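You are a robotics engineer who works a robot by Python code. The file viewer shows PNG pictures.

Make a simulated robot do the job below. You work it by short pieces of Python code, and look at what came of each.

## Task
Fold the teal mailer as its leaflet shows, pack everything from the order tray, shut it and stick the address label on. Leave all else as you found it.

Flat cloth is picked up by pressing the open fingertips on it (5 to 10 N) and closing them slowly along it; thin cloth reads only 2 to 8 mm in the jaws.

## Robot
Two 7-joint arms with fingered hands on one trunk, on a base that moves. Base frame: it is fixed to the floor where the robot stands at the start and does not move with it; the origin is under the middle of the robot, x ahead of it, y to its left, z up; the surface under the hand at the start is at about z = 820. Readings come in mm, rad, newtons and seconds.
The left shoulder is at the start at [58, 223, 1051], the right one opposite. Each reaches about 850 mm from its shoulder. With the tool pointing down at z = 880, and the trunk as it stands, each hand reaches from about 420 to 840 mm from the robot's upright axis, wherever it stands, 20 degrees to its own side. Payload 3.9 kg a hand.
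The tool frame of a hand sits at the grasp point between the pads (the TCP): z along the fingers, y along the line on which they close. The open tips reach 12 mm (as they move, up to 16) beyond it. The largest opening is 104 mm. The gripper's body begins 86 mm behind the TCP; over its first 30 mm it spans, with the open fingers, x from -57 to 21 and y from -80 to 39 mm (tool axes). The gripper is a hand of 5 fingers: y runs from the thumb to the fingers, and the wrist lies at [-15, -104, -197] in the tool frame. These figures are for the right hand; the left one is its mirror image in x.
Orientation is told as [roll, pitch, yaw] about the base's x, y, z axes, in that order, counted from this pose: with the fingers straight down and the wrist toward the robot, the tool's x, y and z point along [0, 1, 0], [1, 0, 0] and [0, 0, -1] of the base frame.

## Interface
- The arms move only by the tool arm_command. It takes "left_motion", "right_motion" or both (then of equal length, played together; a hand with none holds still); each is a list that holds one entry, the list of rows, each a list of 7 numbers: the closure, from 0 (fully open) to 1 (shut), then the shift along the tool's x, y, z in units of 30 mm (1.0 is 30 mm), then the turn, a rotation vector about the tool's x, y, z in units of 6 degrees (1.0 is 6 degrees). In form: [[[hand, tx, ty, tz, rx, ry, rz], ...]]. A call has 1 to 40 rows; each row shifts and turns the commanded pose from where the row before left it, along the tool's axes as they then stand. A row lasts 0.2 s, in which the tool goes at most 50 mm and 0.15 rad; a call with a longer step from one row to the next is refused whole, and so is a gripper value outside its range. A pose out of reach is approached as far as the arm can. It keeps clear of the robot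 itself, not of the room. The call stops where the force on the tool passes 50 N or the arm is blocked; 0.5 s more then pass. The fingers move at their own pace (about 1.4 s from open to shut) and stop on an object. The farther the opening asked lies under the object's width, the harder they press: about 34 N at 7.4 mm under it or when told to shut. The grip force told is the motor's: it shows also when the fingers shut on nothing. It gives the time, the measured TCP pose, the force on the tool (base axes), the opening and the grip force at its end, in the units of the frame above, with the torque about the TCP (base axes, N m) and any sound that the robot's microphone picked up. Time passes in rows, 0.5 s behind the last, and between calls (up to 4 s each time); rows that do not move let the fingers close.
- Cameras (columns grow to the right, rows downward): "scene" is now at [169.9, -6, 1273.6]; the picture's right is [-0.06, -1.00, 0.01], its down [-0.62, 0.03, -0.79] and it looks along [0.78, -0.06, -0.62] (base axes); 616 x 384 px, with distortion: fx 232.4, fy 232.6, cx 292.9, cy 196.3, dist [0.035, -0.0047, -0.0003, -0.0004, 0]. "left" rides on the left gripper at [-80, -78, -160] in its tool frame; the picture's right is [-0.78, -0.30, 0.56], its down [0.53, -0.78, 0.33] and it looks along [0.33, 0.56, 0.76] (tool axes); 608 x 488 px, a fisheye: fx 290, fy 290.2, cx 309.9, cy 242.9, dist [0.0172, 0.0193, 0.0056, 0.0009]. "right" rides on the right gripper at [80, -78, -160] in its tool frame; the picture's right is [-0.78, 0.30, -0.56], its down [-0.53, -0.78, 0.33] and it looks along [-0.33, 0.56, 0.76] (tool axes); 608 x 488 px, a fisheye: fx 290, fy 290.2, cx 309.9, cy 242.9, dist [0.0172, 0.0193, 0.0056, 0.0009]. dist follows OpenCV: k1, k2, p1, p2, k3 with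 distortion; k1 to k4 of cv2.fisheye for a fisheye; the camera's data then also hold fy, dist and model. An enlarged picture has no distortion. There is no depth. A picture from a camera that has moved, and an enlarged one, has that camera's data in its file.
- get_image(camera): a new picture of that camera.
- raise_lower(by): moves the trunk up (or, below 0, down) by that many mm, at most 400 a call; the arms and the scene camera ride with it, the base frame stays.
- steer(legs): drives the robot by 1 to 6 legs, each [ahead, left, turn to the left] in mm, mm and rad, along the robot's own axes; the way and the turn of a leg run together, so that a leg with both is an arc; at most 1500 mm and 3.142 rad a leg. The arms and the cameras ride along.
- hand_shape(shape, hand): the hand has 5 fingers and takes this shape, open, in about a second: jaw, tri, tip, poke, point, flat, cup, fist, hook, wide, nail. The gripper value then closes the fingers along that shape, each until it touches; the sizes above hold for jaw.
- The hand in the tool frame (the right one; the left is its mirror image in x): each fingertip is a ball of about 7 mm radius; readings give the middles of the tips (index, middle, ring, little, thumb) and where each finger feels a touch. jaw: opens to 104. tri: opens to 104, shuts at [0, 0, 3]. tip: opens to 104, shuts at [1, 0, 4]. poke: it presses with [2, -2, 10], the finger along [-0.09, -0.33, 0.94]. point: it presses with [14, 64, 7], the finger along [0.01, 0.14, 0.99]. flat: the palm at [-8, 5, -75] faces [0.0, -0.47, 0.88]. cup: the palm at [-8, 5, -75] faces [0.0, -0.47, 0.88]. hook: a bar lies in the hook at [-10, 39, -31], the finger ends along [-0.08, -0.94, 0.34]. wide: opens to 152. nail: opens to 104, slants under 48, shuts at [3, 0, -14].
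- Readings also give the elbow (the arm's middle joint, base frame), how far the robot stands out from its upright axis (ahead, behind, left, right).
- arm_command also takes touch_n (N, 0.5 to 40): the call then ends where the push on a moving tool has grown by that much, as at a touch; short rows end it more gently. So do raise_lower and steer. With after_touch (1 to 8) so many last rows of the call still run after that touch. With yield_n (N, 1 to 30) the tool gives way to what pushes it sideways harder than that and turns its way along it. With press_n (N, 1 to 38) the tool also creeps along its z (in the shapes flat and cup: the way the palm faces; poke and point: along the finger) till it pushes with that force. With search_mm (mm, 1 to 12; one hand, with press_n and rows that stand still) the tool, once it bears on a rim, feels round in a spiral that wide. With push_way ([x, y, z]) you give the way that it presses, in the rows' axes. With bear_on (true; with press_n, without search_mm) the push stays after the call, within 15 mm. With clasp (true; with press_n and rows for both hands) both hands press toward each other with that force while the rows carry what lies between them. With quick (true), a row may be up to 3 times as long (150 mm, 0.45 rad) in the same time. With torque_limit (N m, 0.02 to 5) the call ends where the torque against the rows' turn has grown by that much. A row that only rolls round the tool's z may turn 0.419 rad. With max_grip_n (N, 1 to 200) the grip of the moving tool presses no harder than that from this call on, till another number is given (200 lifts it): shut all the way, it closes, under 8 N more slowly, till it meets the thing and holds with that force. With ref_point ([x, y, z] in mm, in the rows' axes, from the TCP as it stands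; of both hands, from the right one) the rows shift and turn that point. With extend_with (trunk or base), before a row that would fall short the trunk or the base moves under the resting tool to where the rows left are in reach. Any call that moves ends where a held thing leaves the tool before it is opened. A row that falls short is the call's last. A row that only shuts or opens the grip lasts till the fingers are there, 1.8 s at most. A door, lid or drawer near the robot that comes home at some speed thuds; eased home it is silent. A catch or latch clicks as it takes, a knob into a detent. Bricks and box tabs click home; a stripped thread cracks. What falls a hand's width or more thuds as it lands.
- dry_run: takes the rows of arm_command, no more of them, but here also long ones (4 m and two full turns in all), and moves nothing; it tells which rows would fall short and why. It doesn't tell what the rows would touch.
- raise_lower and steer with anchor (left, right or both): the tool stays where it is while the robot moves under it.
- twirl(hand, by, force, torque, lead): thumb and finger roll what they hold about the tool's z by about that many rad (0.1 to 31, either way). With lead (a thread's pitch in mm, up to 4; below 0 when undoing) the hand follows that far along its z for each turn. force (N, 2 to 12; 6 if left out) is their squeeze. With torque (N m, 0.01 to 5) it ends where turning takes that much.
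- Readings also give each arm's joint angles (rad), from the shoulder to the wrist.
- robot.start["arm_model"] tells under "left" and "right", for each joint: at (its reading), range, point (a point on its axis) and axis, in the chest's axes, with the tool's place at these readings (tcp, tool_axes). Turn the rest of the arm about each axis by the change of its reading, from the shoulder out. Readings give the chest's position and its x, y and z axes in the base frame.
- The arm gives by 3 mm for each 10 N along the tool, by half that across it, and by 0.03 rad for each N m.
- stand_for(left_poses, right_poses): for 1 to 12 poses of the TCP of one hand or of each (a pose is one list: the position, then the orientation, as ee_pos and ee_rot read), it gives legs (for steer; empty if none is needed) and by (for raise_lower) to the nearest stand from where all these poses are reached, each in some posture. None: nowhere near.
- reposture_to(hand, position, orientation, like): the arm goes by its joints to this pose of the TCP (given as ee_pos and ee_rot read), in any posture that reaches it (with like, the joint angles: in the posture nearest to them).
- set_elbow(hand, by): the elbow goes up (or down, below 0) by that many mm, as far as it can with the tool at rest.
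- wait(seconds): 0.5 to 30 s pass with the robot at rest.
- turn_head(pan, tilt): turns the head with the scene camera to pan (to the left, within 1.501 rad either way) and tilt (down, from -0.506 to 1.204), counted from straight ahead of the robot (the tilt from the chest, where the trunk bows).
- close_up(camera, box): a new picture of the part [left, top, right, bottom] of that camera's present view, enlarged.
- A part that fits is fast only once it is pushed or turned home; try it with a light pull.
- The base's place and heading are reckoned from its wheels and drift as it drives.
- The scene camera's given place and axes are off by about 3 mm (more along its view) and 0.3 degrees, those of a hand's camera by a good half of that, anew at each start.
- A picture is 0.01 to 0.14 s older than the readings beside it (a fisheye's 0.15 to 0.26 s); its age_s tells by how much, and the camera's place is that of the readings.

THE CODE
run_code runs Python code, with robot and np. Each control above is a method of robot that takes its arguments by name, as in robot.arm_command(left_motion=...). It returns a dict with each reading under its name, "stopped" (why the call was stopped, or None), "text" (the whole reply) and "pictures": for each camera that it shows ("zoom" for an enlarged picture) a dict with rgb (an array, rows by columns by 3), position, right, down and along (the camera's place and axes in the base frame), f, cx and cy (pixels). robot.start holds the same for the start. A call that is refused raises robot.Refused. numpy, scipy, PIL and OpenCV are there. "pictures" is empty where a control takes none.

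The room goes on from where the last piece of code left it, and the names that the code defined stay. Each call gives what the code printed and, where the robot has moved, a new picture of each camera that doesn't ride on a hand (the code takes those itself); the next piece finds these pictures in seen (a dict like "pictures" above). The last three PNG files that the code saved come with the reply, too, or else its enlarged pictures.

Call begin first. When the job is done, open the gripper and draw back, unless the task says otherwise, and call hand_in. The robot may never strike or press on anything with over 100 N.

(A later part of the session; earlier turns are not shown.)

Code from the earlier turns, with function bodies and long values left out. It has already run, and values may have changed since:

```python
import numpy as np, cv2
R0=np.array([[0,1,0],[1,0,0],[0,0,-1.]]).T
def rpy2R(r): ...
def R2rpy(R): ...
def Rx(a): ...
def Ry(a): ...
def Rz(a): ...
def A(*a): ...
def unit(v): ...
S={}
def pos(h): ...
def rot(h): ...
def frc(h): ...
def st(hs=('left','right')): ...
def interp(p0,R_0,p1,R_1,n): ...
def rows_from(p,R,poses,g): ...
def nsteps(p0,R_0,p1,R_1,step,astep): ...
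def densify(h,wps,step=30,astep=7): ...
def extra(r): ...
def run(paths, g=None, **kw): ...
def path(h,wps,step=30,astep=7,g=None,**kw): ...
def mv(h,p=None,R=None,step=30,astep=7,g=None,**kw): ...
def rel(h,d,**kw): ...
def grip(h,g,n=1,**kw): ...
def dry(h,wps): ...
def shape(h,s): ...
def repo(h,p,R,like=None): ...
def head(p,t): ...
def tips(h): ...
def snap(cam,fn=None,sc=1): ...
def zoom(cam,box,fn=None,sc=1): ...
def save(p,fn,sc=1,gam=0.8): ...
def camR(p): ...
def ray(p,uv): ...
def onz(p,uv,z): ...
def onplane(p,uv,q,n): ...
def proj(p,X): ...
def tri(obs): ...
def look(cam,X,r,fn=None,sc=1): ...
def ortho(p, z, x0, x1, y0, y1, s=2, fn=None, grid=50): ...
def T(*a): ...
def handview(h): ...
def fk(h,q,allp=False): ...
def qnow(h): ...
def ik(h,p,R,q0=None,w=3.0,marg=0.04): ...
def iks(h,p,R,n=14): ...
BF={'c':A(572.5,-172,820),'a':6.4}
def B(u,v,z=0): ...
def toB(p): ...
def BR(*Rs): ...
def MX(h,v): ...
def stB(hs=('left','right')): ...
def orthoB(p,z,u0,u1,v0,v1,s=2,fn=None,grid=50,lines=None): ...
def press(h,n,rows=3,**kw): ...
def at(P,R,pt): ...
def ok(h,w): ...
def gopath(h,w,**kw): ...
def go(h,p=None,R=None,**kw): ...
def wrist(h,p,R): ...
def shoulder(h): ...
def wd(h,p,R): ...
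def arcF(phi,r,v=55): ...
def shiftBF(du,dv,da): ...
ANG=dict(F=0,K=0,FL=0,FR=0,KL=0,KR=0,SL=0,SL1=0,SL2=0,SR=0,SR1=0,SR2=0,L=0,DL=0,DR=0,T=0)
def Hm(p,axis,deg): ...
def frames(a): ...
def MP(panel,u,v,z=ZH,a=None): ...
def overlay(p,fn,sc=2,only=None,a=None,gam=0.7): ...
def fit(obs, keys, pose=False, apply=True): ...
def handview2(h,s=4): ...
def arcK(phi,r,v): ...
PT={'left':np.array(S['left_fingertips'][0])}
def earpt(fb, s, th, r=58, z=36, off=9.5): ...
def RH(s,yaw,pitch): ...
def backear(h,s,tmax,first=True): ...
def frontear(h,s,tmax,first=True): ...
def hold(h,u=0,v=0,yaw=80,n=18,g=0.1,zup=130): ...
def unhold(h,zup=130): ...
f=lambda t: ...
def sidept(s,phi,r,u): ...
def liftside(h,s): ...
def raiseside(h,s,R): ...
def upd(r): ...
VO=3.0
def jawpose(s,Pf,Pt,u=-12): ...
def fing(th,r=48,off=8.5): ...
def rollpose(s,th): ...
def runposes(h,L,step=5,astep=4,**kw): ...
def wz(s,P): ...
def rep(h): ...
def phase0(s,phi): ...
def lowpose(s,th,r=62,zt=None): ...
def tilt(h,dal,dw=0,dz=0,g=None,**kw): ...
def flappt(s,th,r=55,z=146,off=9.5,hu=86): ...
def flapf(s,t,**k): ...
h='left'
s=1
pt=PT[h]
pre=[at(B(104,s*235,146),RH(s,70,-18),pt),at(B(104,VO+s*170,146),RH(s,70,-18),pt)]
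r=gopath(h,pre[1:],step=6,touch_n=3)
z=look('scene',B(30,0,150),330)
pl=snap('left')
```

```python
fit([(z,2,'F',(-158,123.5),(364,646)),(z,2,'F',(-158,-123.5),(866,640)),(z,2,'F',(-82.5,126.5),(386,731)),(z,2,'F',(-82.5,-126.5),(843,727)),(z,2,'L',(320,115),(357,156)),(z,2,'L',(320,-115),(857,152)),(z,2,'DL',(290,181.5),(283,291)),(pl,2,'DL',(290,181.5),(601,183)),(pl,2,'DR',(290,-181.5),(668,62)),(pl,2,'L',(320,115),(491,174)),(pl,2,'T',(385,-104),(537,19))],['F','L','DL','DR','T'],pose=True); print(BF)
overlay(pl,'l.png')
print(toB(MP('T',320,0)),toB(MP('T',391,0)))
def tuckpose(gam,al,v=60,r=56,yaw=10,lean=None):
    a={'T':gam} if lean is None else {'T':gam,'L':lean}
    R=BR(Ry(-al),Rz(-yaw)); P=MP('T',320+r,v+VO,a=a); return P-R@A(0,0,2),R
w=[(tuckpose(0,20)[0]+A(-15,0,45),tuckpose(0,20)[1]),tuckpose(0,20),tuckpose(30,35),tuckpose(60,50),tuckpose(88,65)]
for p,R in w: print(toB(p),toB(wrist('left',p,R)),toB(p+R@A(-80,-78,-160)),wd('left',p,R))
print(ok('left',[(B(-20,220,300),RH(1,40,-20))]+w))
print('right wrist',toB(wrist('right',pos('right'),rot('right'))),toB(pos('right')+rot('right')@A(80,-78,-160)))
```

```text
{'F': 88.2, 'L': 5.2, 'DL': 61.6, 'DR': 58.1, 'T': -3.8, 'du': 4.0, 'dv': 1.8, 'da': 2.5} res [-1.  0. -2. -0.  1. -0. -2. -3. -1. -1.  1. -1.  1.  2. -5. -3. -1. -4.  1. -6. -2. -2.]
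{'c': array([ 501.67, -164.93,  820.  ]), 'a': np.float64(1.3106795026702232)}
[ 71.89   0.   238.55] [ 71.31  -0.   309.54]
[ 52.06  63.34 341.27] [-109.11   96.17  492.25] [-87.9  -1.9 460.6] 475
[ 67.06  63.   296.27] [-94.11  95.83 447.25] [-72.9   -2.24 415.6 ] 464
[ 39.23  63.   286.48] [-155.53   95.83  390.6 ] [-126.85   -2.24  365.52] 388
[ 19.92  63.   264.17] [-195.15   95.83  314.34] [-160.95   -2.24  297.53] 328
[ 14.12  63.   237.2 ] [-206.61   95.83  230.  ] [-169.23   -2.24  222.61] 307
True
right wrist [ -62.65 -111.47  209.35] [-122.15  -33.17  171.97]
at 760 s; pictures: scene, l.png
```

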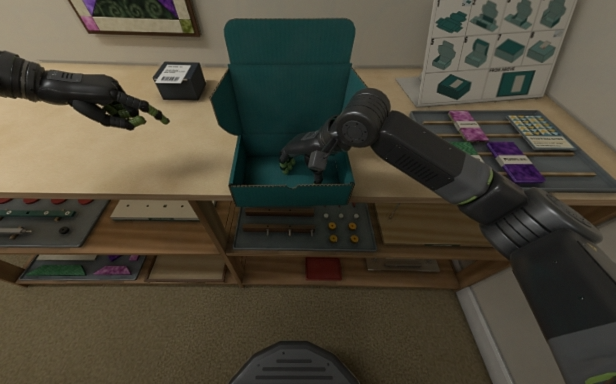

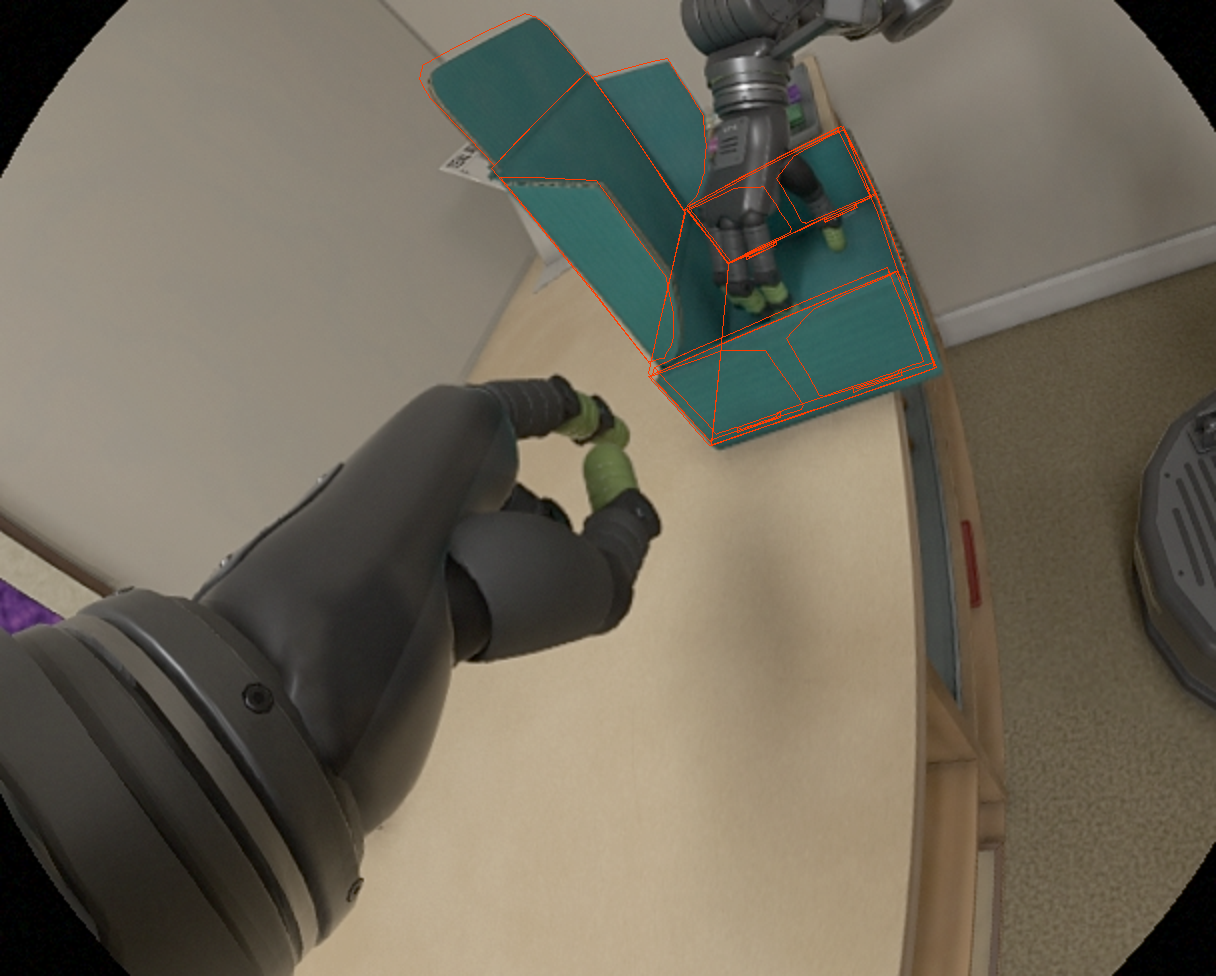

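```python
rel('right',[0,0,12],step=4); R=RH(-1,64,0); go('right',B(-8,-42,26),R,step=5,g=0.42); go('right',B(-8,-42,17),R,step=4); press('right',20,rows=7,bear_on=True); stB('right')
h='left'
go(h,B(-30,260,260),RH(1,45,-20),step=20); shape(h,'jaw'); grip(h,0.5)
def tuckpose(gam,al,v=50,r=55,lean=None):
    a={'T':gam} if lean is None else {'T':gam,'L':lean}
    R=BR(Ry(-al)); P=MP('T',320+r,v+VO,a=a); return P-R@A(0,0,2),R
p,R=tuckpose(-2,15)
gopath(h,[(B(-10,160,345),RH(1,20,-20)),(p+A(-12,0,48),R)],step=20)
gopath(h,[(p,R)],step=5,touch_n=3); print(toB(tips(h)),S['stopped'])
pl=snap('left'); overlay(pl,'l.png')
```

```text
right tcpB [ -7.7 -40.3  14.9] FB [ 0.5  0.1 20.1] w 60.5 g 0.1 q [ 1.32  0.51 -1.04  1.66  1.3  -1.25 -0.14] stop None
[[102.16  48.16 298.35]
 [102.28  64.56 298.65]
 [100.82  81.17 302.55]
 [100.14  97.01 315.89]
 [ 36.01  54.56 282.46]] None
at 775 s; pictures: scene, l.png
```

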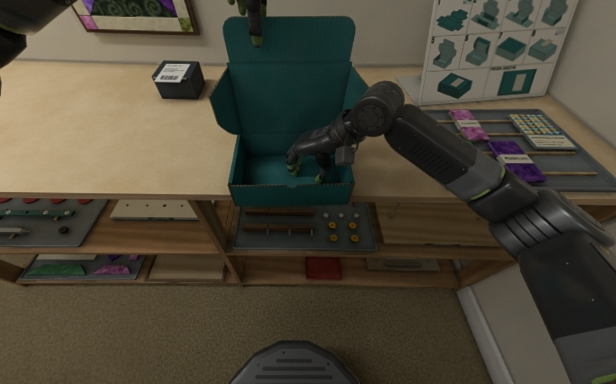

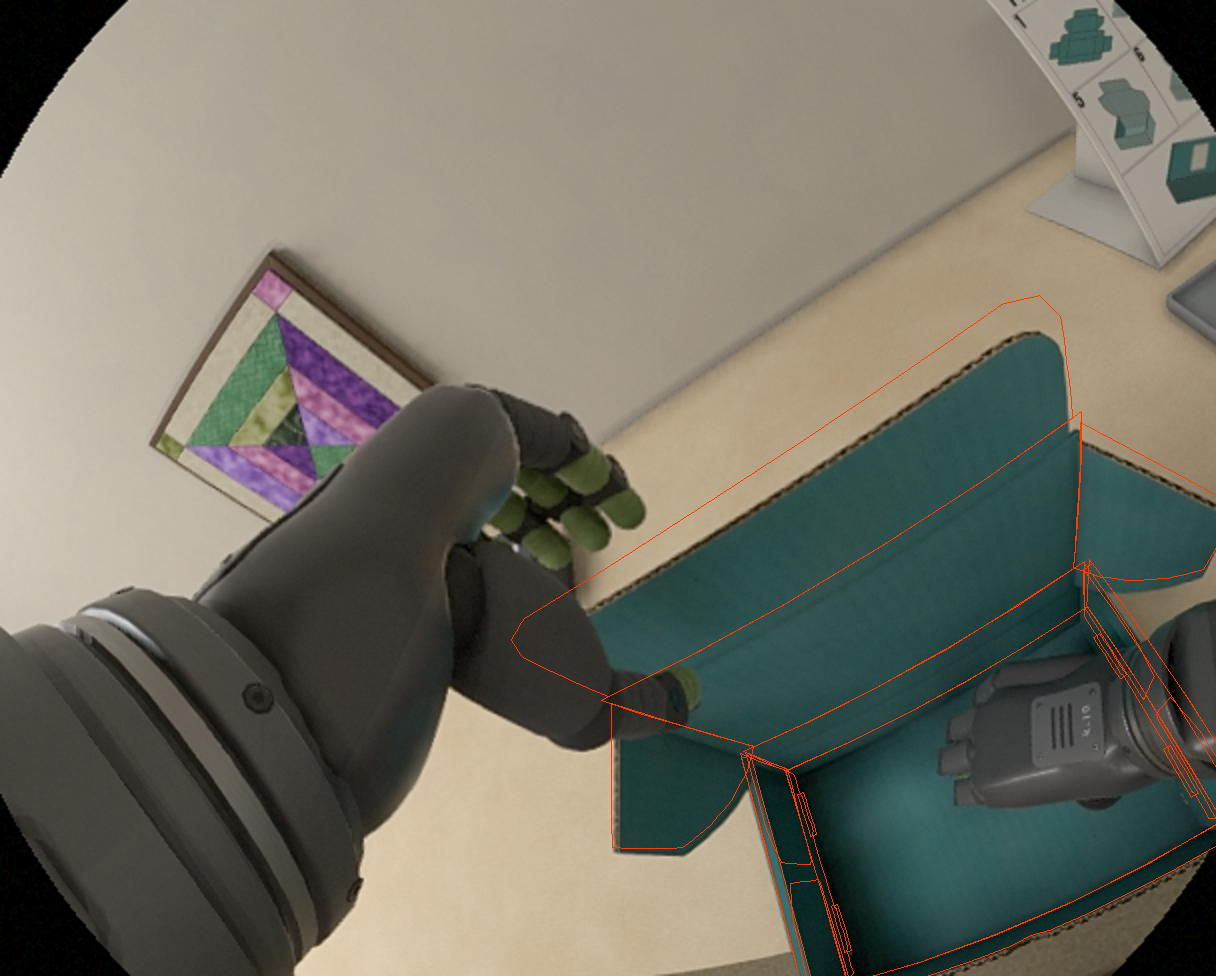

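```python
head(0,0.5)
z=look('scene',B(60,0,240),200); overlay(z,'a.png')
zl=look('left',B(70,-90,270),80); overlay(zl,'l.png',1.6)
```

```text
at 777 s; pictures: scene, a.png, l.png
```

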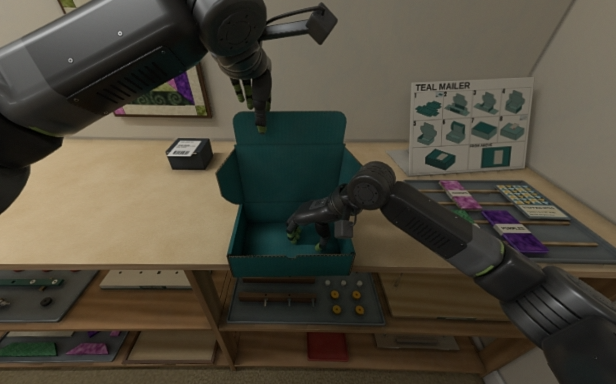

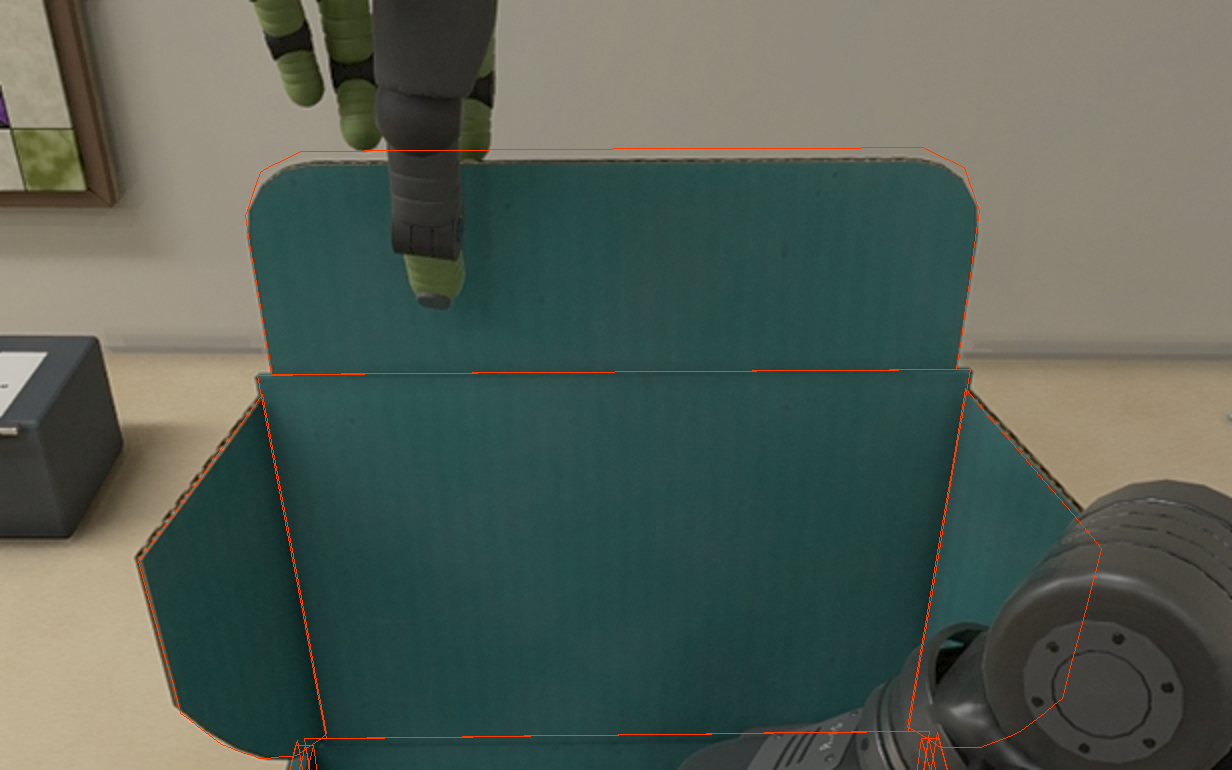

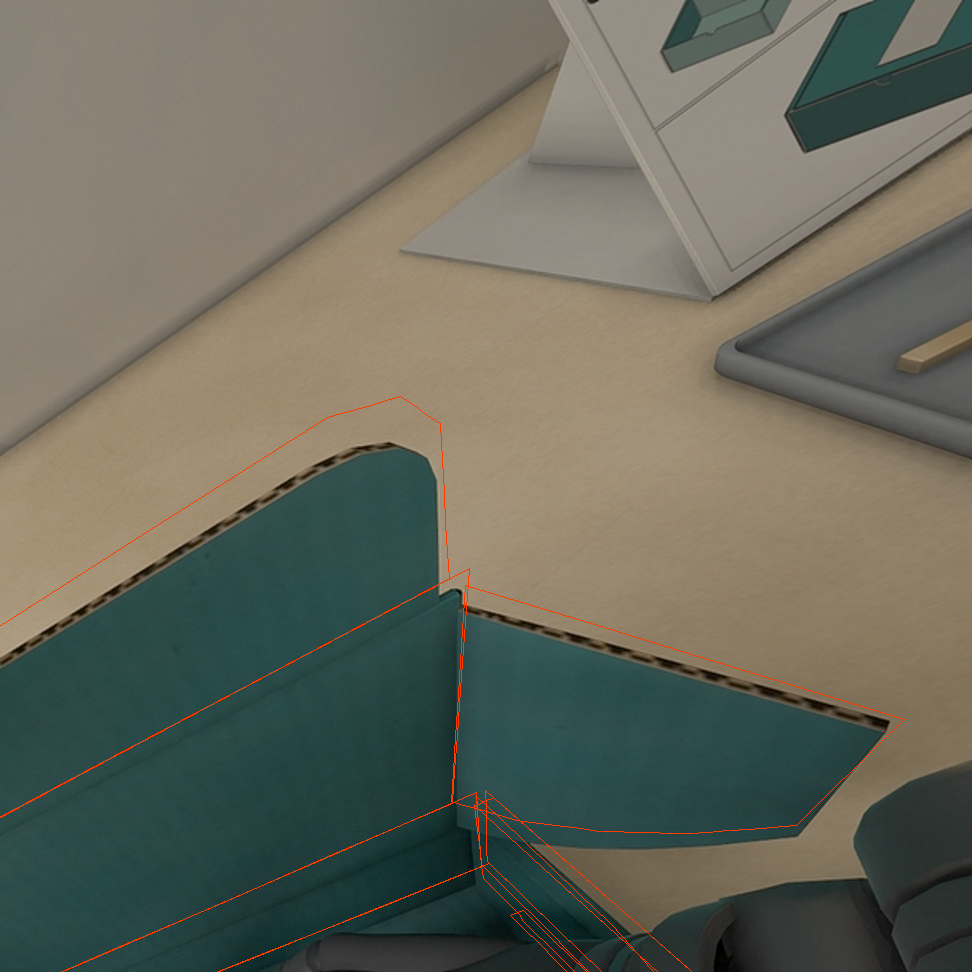

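```python
X=T(z,(970,370),2,zl,(460,592),1.6); print(toB(X))
X=T(z,(978,212),2,zl,(436,482),1.6); print(toB(X))
X=T(z,(836,174),2,zl,(207,555),1.6); print(toB(X))
print(toB(onplane(z,(600/2,159/2),B(66,0,0),Rz(BF['a'])@A(1,0,0))))
print(toB(onplane(z,(433/2,290/2),tips('left')[4],Rz(BF['a'])@A(1,0,0))),toB(tips('left')[4]))
```

```text
[ 571.  -274.9 1059.6] [2.5, 2.5]
[  66.75 -111.55  239.62]
[ 562.3 -267.  1113.2] [3.9, 3.9]
[  58.23 -103.43  293.16]
[ 564.5 -225.9 1124.6] [2.4, 2.4]
[ 61.45 -62.39 304.59]
[ 66.     3.65 308.22]
[ 35.91  51.72 281.42] [ 35.91  54.56 282.96]
at 777 s; pictures: none, as the robot has not moved
```

```python
def tk(gam,al,r=54,hu=66,hz=239):
    R=BR(Ry(-al)); t=np.radians(gam); return B(hu-r*np.sin(t),50+VO,hz+r*np.cos(t))-R@A(0,0,2),R
gopath(h,[tk(2,15)],step=3)
grip(h,1.0,5,max_grip_n=22); print(S['left_width'],S['left_grasp_force'],S['left_mean force'],S.get('left_touch'))
for g_,a_ in ((15,22),(30,32),(45,42)):
    gopath(h,[tk(g_,a_)],step=3,astep=2.5); grip(h,1,2); print(g_,S['left_width'],S['left_mean force'],S['right_mean force'],S.get('left_touch'))
ANG.update(L=8,T=40)
pl=snap('left'); overlay(pl,'l.png')
z=look('scene',B(40,0,200),250); overlay(z,'a.png')
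```

```text
0.0 22.0 [0.03, 0.38, -0.01] [[-7.0, -0.2, 3.3], [10.0, 0.1, 2.2], [26.9, 0.3, 0.2], [42.4, 0.6, -8.6], [-1.1, -4.5, 4.4]]
15 0.0 [-0.04, 1.07, 0.04] [2.03, 3.43, 20.02] [[-6.7, 0.3, 2.7], [10.6, 0.0, 2.0], [28.1, -0.8, -0.9], [42.2, 1.9, -7.5], [-1.0, -4.1, 4.1]]
30 0.0 [-1.56, 1.51, 7.85] [2.37, 3.4, 19.4] [[-6.2, 0.3, 3.7], [11.9, 0.4, 2.4], [28.6, 0.7, -0.5], [42.6, 2.0, -7.8], [-1.0, -4.1, 4.2]]
45 0.0 [-2.68, 0.27, 11.64] [2.17, 3.34, 20.15] [[-8.4, -1.0, 3.9], [10.0, -0.9, 3.4], [27.9, -1.0, -0.6], [43.2, -0.3, -8.4], [-1.0, -4.6, 3.2]]
at 787 s; pictures: scene, l.png, a.png
```

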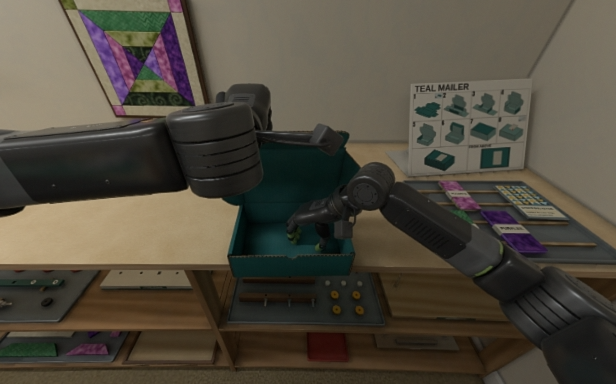

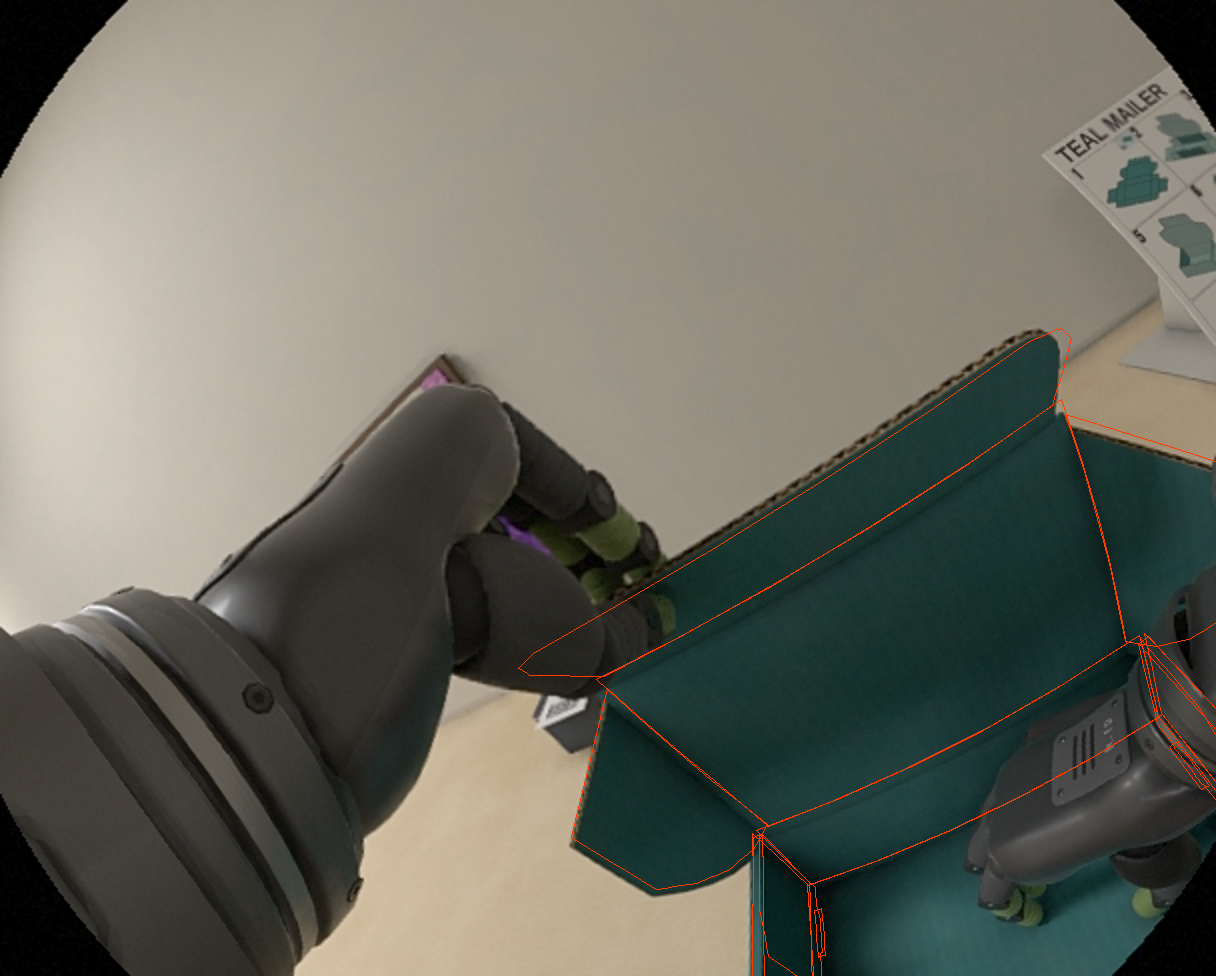

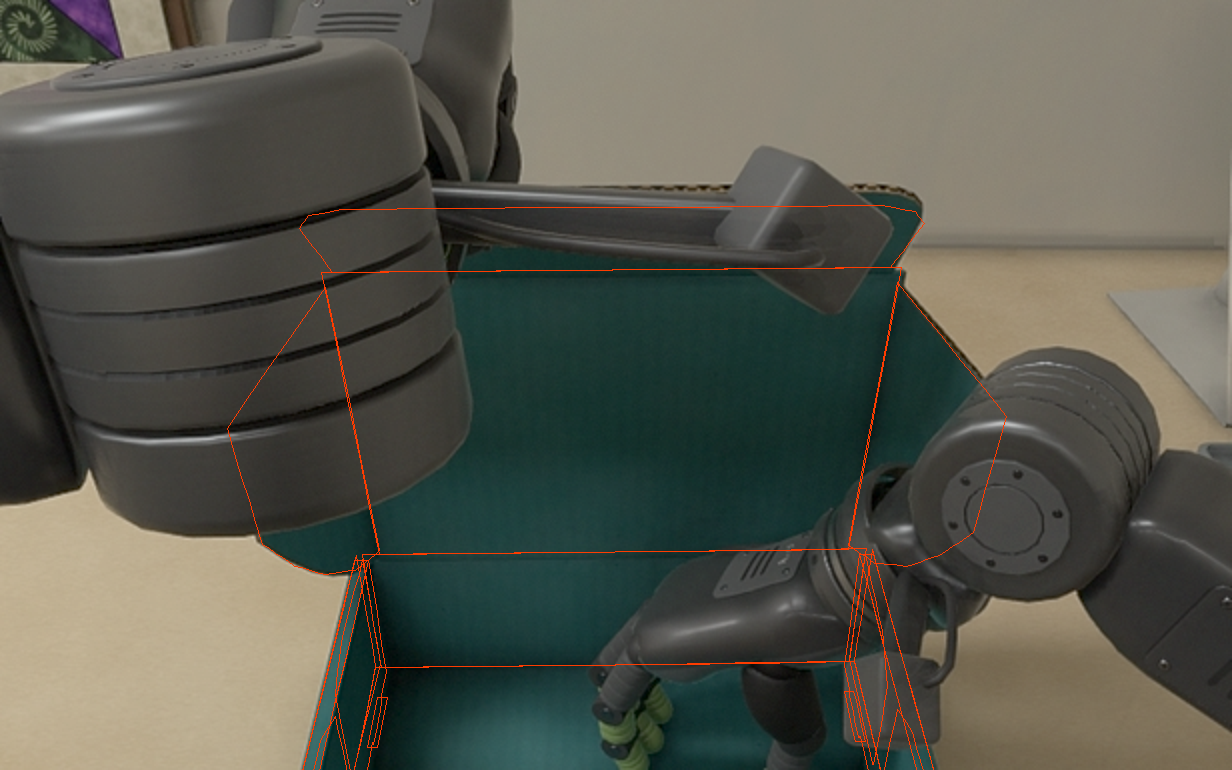

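```python
for g_,a_ in ((60,52),(75,61),(94,70)):
    gopath(h,[tk(g_,a_,r=53)],step=3,astep=2.5); grip(h,1,2); print(g_,S['left_mean force'],S['right_mean force'])
ANG.update(L=8,T=87)
pl=snap('left'); overlay(pl,'l0.png')
gopath(h,[tk(80,64,r=53),tk(68,58,r=53)],step=3,astep=2.5); grip(h,1,2); print(S['left_mean force'])
grip(h,0.6,3,max_grip_n=200)
R=rot(h); gopath(h,[(pos(h)+R@A(0,0,-55),R)],step=10)
gopath(h,[(B(-60,200,240),RH(1,45,-35)),(B(-20,280,170),RH(1,65,-15))],step=20)
head(0,0.72)
ANG.update(L=6,T=62)
pl=snap('left'); overlay(pl,'l.png')
z=look('scene',B(40,0,150),300); overlay(z,'a.png')
```

```text
60 [-1.99, 0.47, 7.14] [2.84, 2.93, 20.19]
75 [-1.33, 0.28, 6.03] [2.16, 3.0, 20.43]
94 [-1.21, -0.33, 9.47] [2.72, 3.82, 20.36]
[-0.19, 1.46, 2.36]
at 805 s; pictures: scene, l0.png, l.png, a.png
```

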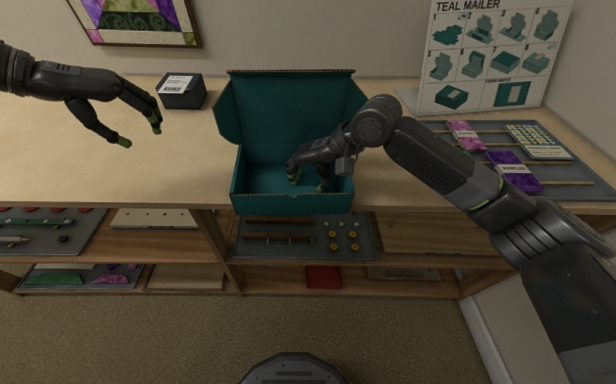

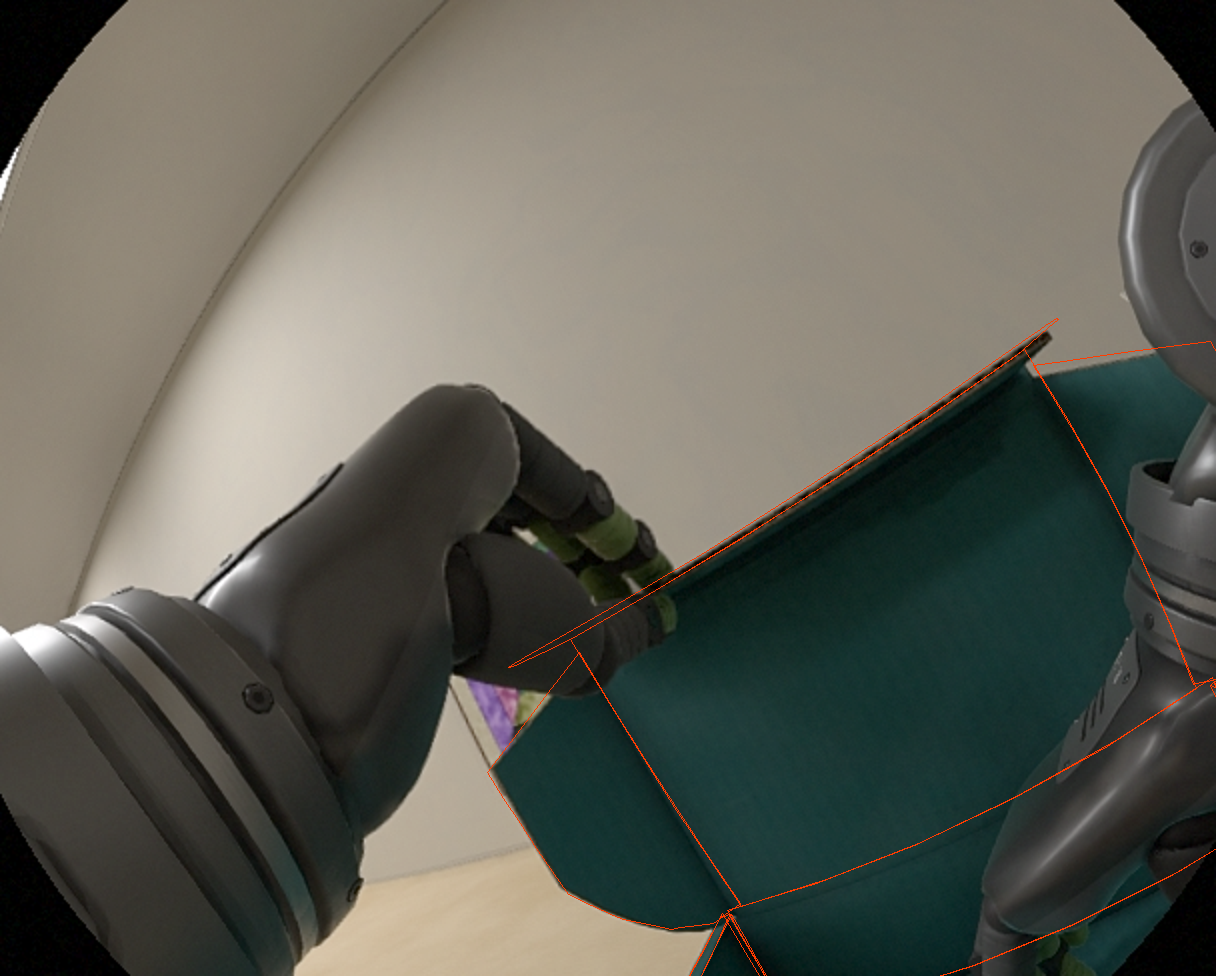

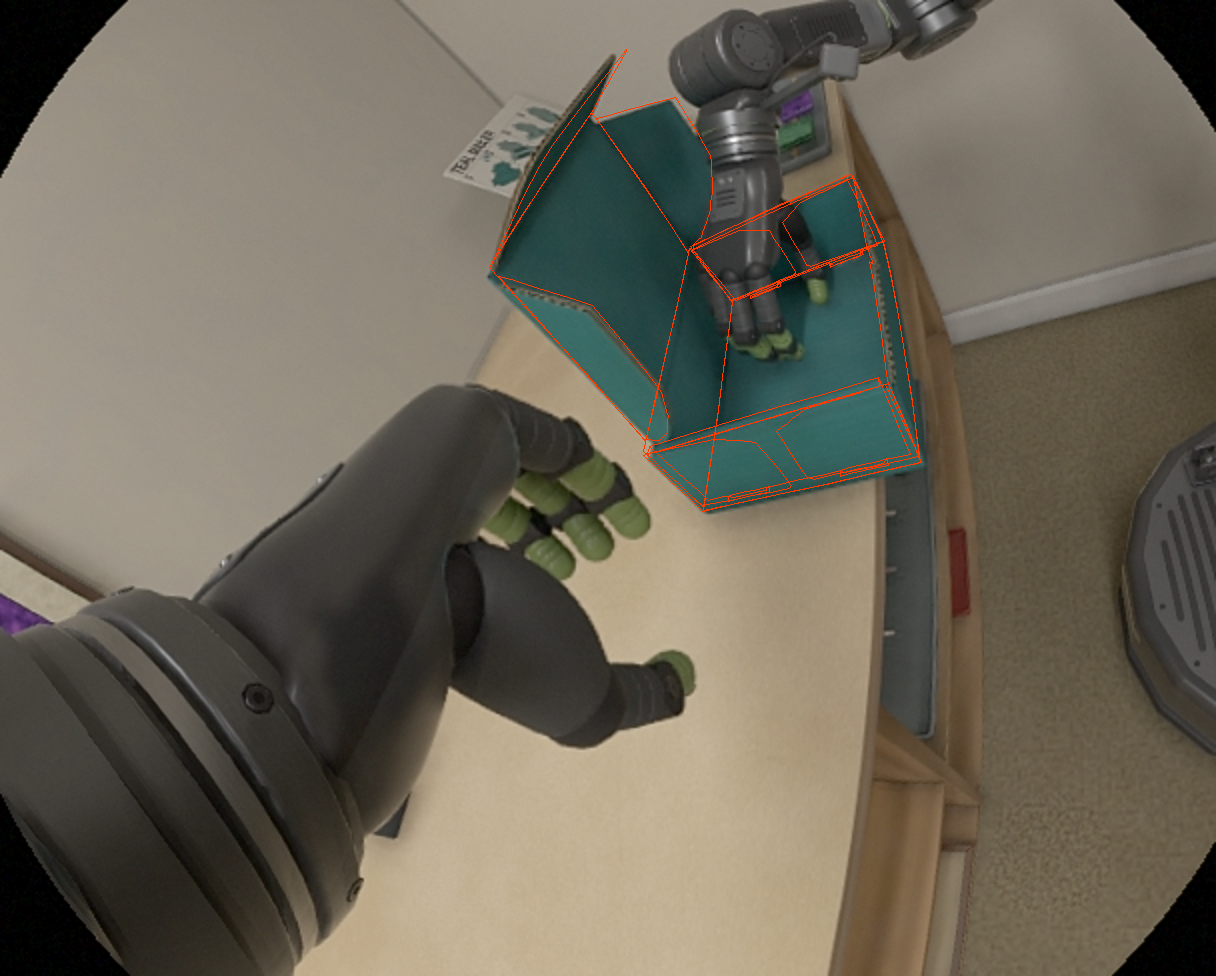

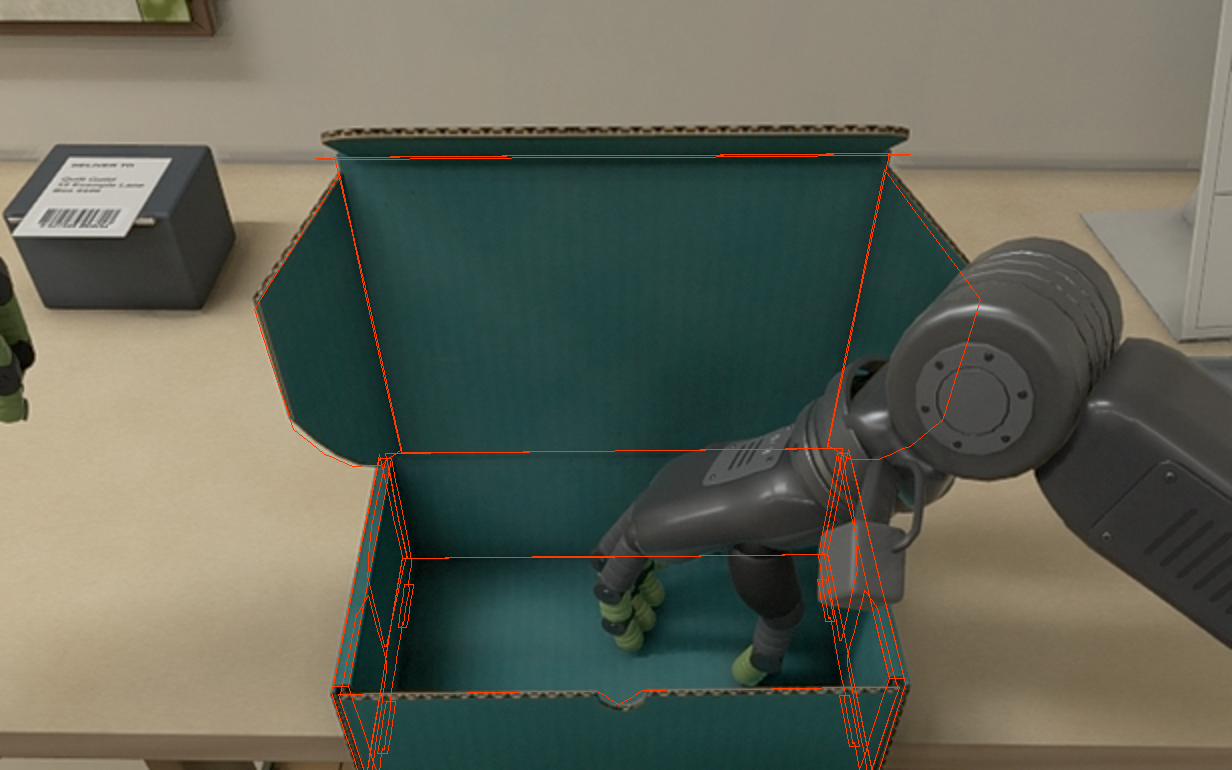

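```python
ANG.update(T=51)
h='right'
rel(h,[0,0,12],step=4)
gopath(h,[(B(-10,-20,30),RH(-1,35,0)),(B(0,14,28),RH(-1,0,-8))],step=8,astep=5); print(toB(tips(h)))
gopath(h,[(B(38+50,14,28),None)],step=4,touch_n=4); stB(h)
shiftBF(50,0,0)
gopath(h,[(B(0,14,30),None),(B(-15,14,130),None)],step=12)
z=look('scene',B(20,0,100),300); overlay(z,'a.png')
gopath(h,[(B(-60,-150,150),RH(-1,20,0)),(A(500,-600,1000),Rz(25)@R0)],step=20)
pr=snap('right','r.png',2)
head(-0.6,0.6); zt=look('scene',A(640,-740,830),260,'b.png',2)
```

```text
[[ 38.49  20.24  29.64]
 [ 38.28   3.13  28.06]
 [ 39.81 -12.65  32.67]
 [ 39.23 -27.7   44.97]
 [-35.8   14.03  19.55]]
right tcpB [85.5 15.6 27. ] FB [-0.4  0.  -0.4] w 59.4 g 0.1 q [ 1.39  0.16 -1.16  1.47  0.47 -1.5   1.06] stop None
BF {'c': array([ 551.66, -163.78,  820.  ]), 'a': np.float64(1.3106795026702232)}
at 824 s; pictures: scene, a.png, r.png, b.png
```

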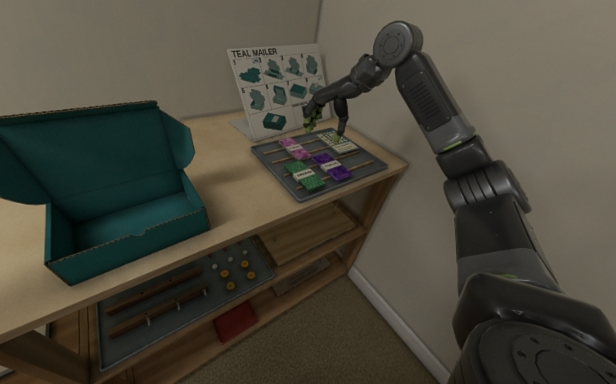

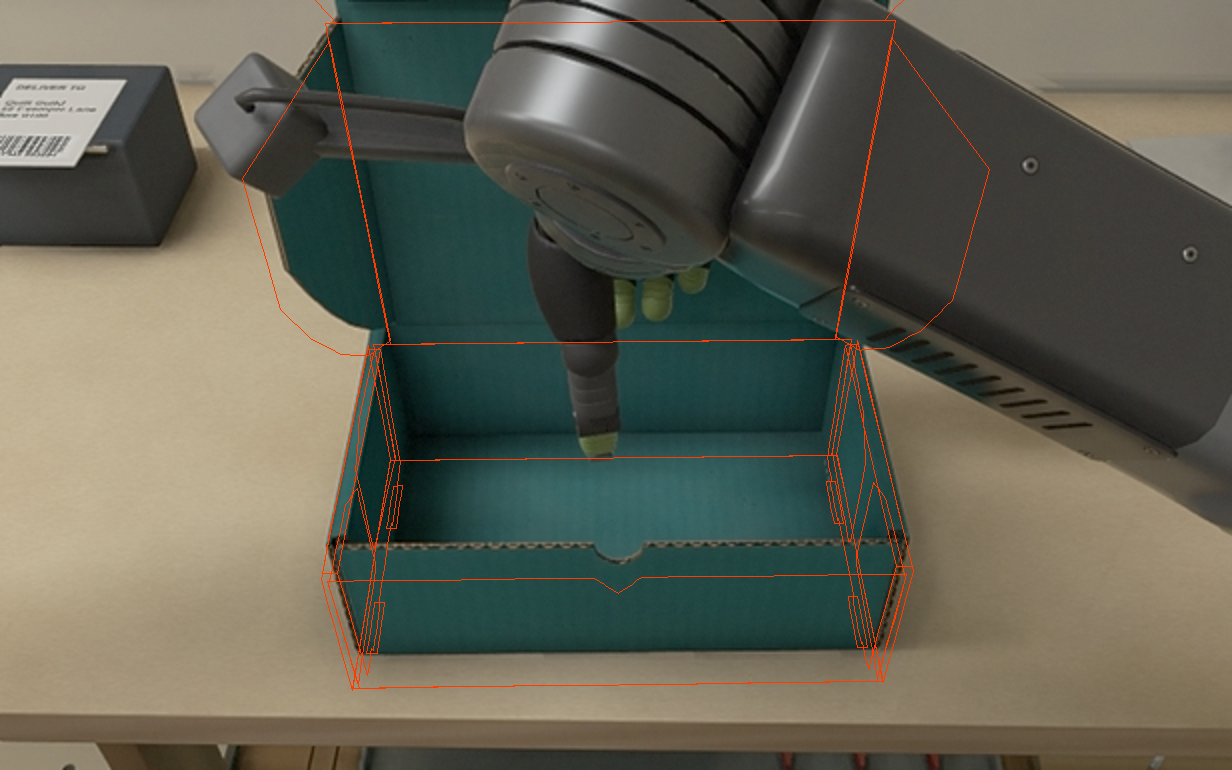

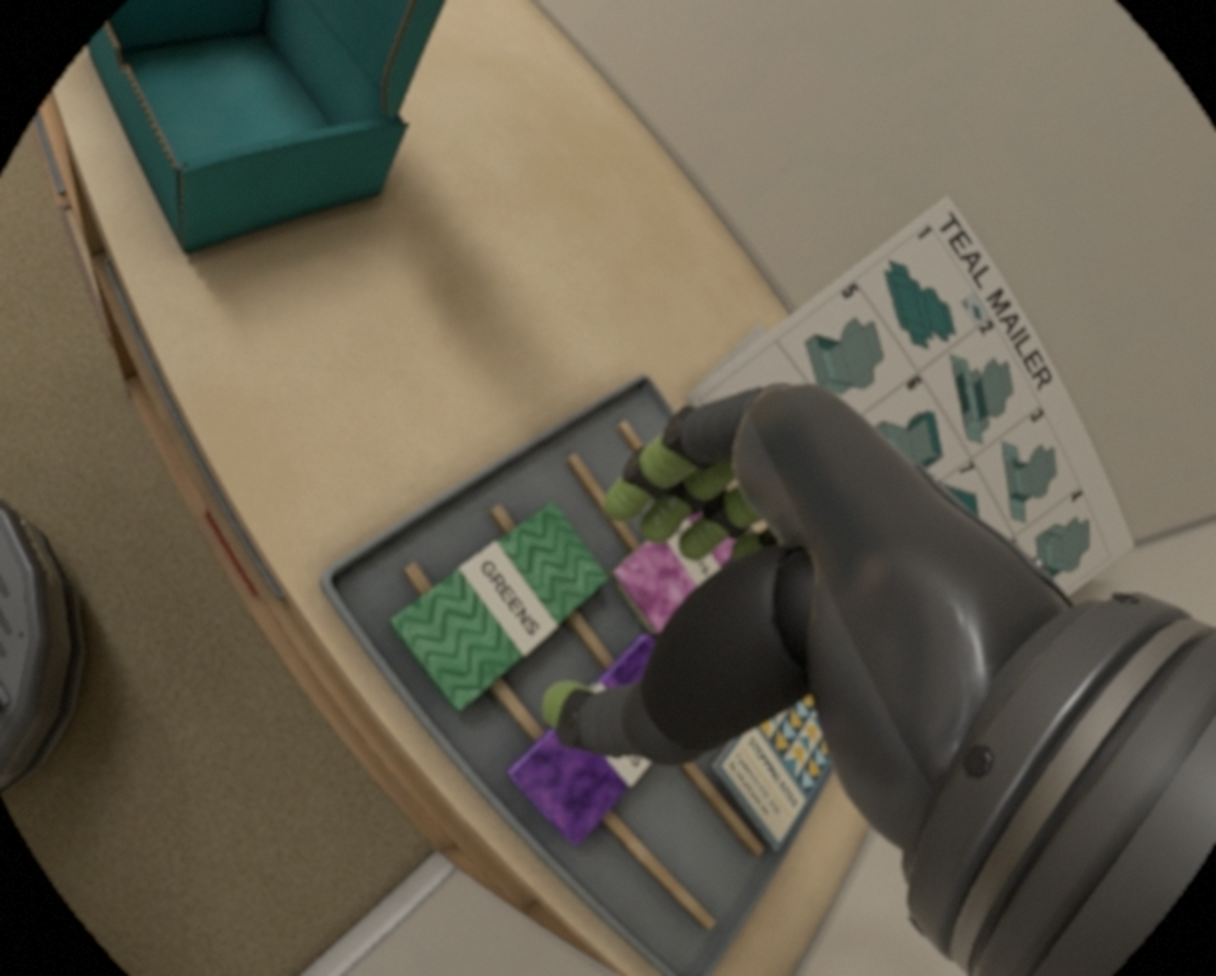

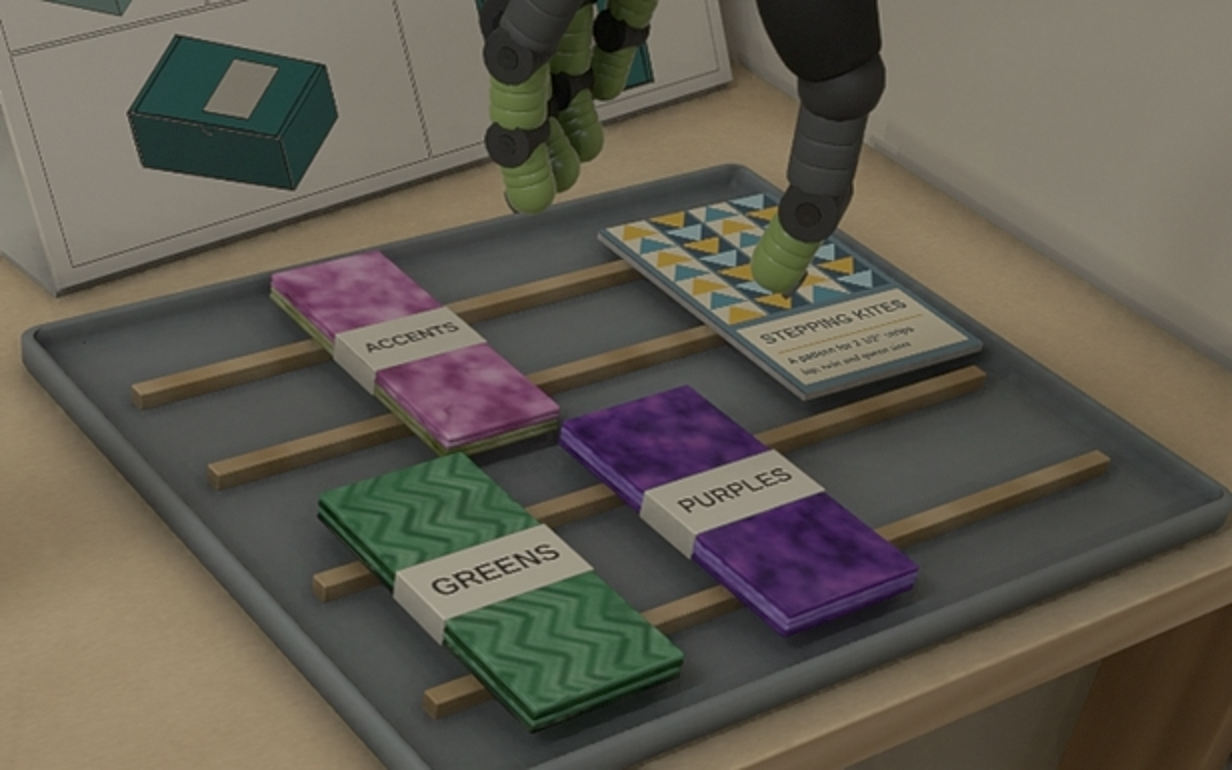

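```python
shiftBF(20,0,0)
go('left',A(380,330,1040),Rz(-30)@R0,step=25)
go('right',A(400,-480,1030),Rz(10)@R0,step=25)
r=upd(robot.steer(legs=[[0,-130,0],[115,0,0]])); extra(r); print(S['robot x, y, heading'],r['stopped'],S['stands out']); st()
w=[(A(540,-700,1000),Rz(-45)@R0),(A(600,-740,1000),Rz(-90)@R0)]
print(ok('right',w+[(A(680,-860,845),Rz(-90)@R0)]))
gopath('right',w,step=25); print(qnow('right'),S['right_elbow'])
head(-0.55,0.7)
pr=snap('right','r.png',2)
```

```text
BF {'c': array([ 571.65, -163.32,  820.  ]), 'a': np.float64(1.3106795026702232)}
[78.3, -307.3, 0.001] None [515.0, 423.0, 617.0, 600.0]
left p [ 499.   200.7 1039.8] rpy [ -0.2  -0.1 -30.1] F [ 1.1  0.6 -0.1] w 43.0 g 0.0 stop None
right p [ 521.3 -606.9 1027. ] rpy [ 0.2 -0.3  9.9] F [ 0.7  0.2 -0.5] w 59.5 g 0.1 stop None
True
[ 2.25  0.94 -1.87  1.52  1.26 -2.02  1.96] [321.3, -780.4, 1151.6]
at 836 s; pictures: scene, r.png
```

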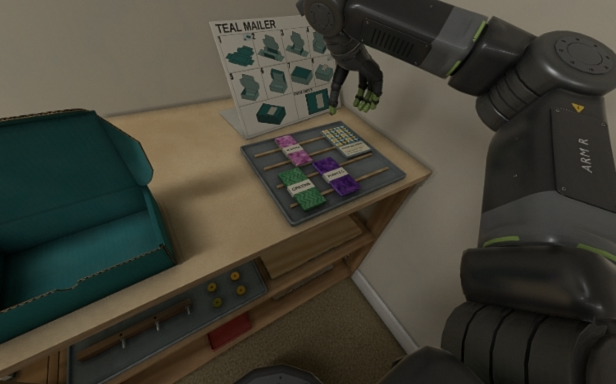

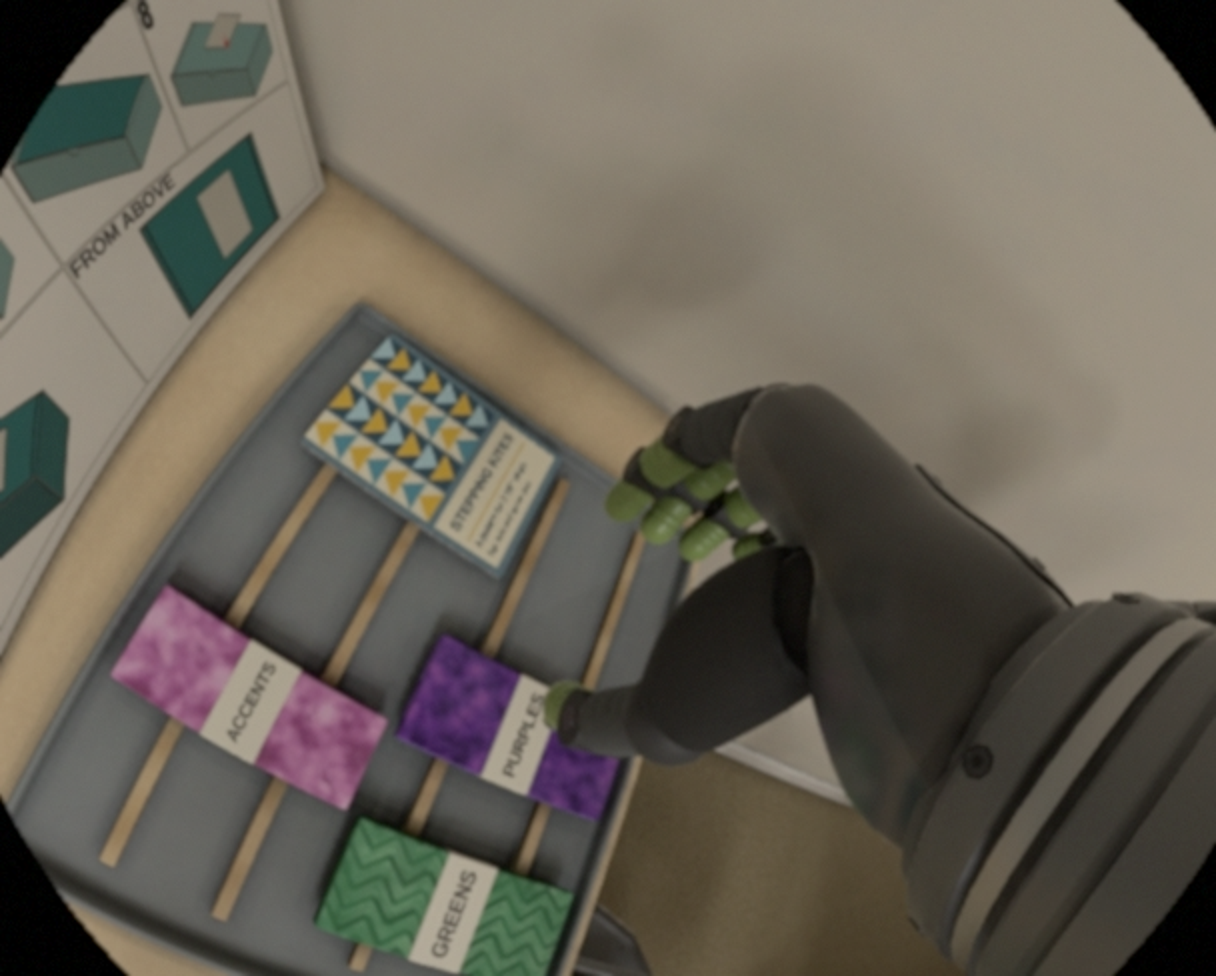

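```python
zt=look('scene',A(640,-760,830),250,'a.png',2)
zr=zoom('right',[40,150,330,440],'b.png',2)
zleaf=zoom('right',[60,55,160,165],'c.png',1.6)
```

```text
at 836 s; pictures: a.png, b.png, c.png
```

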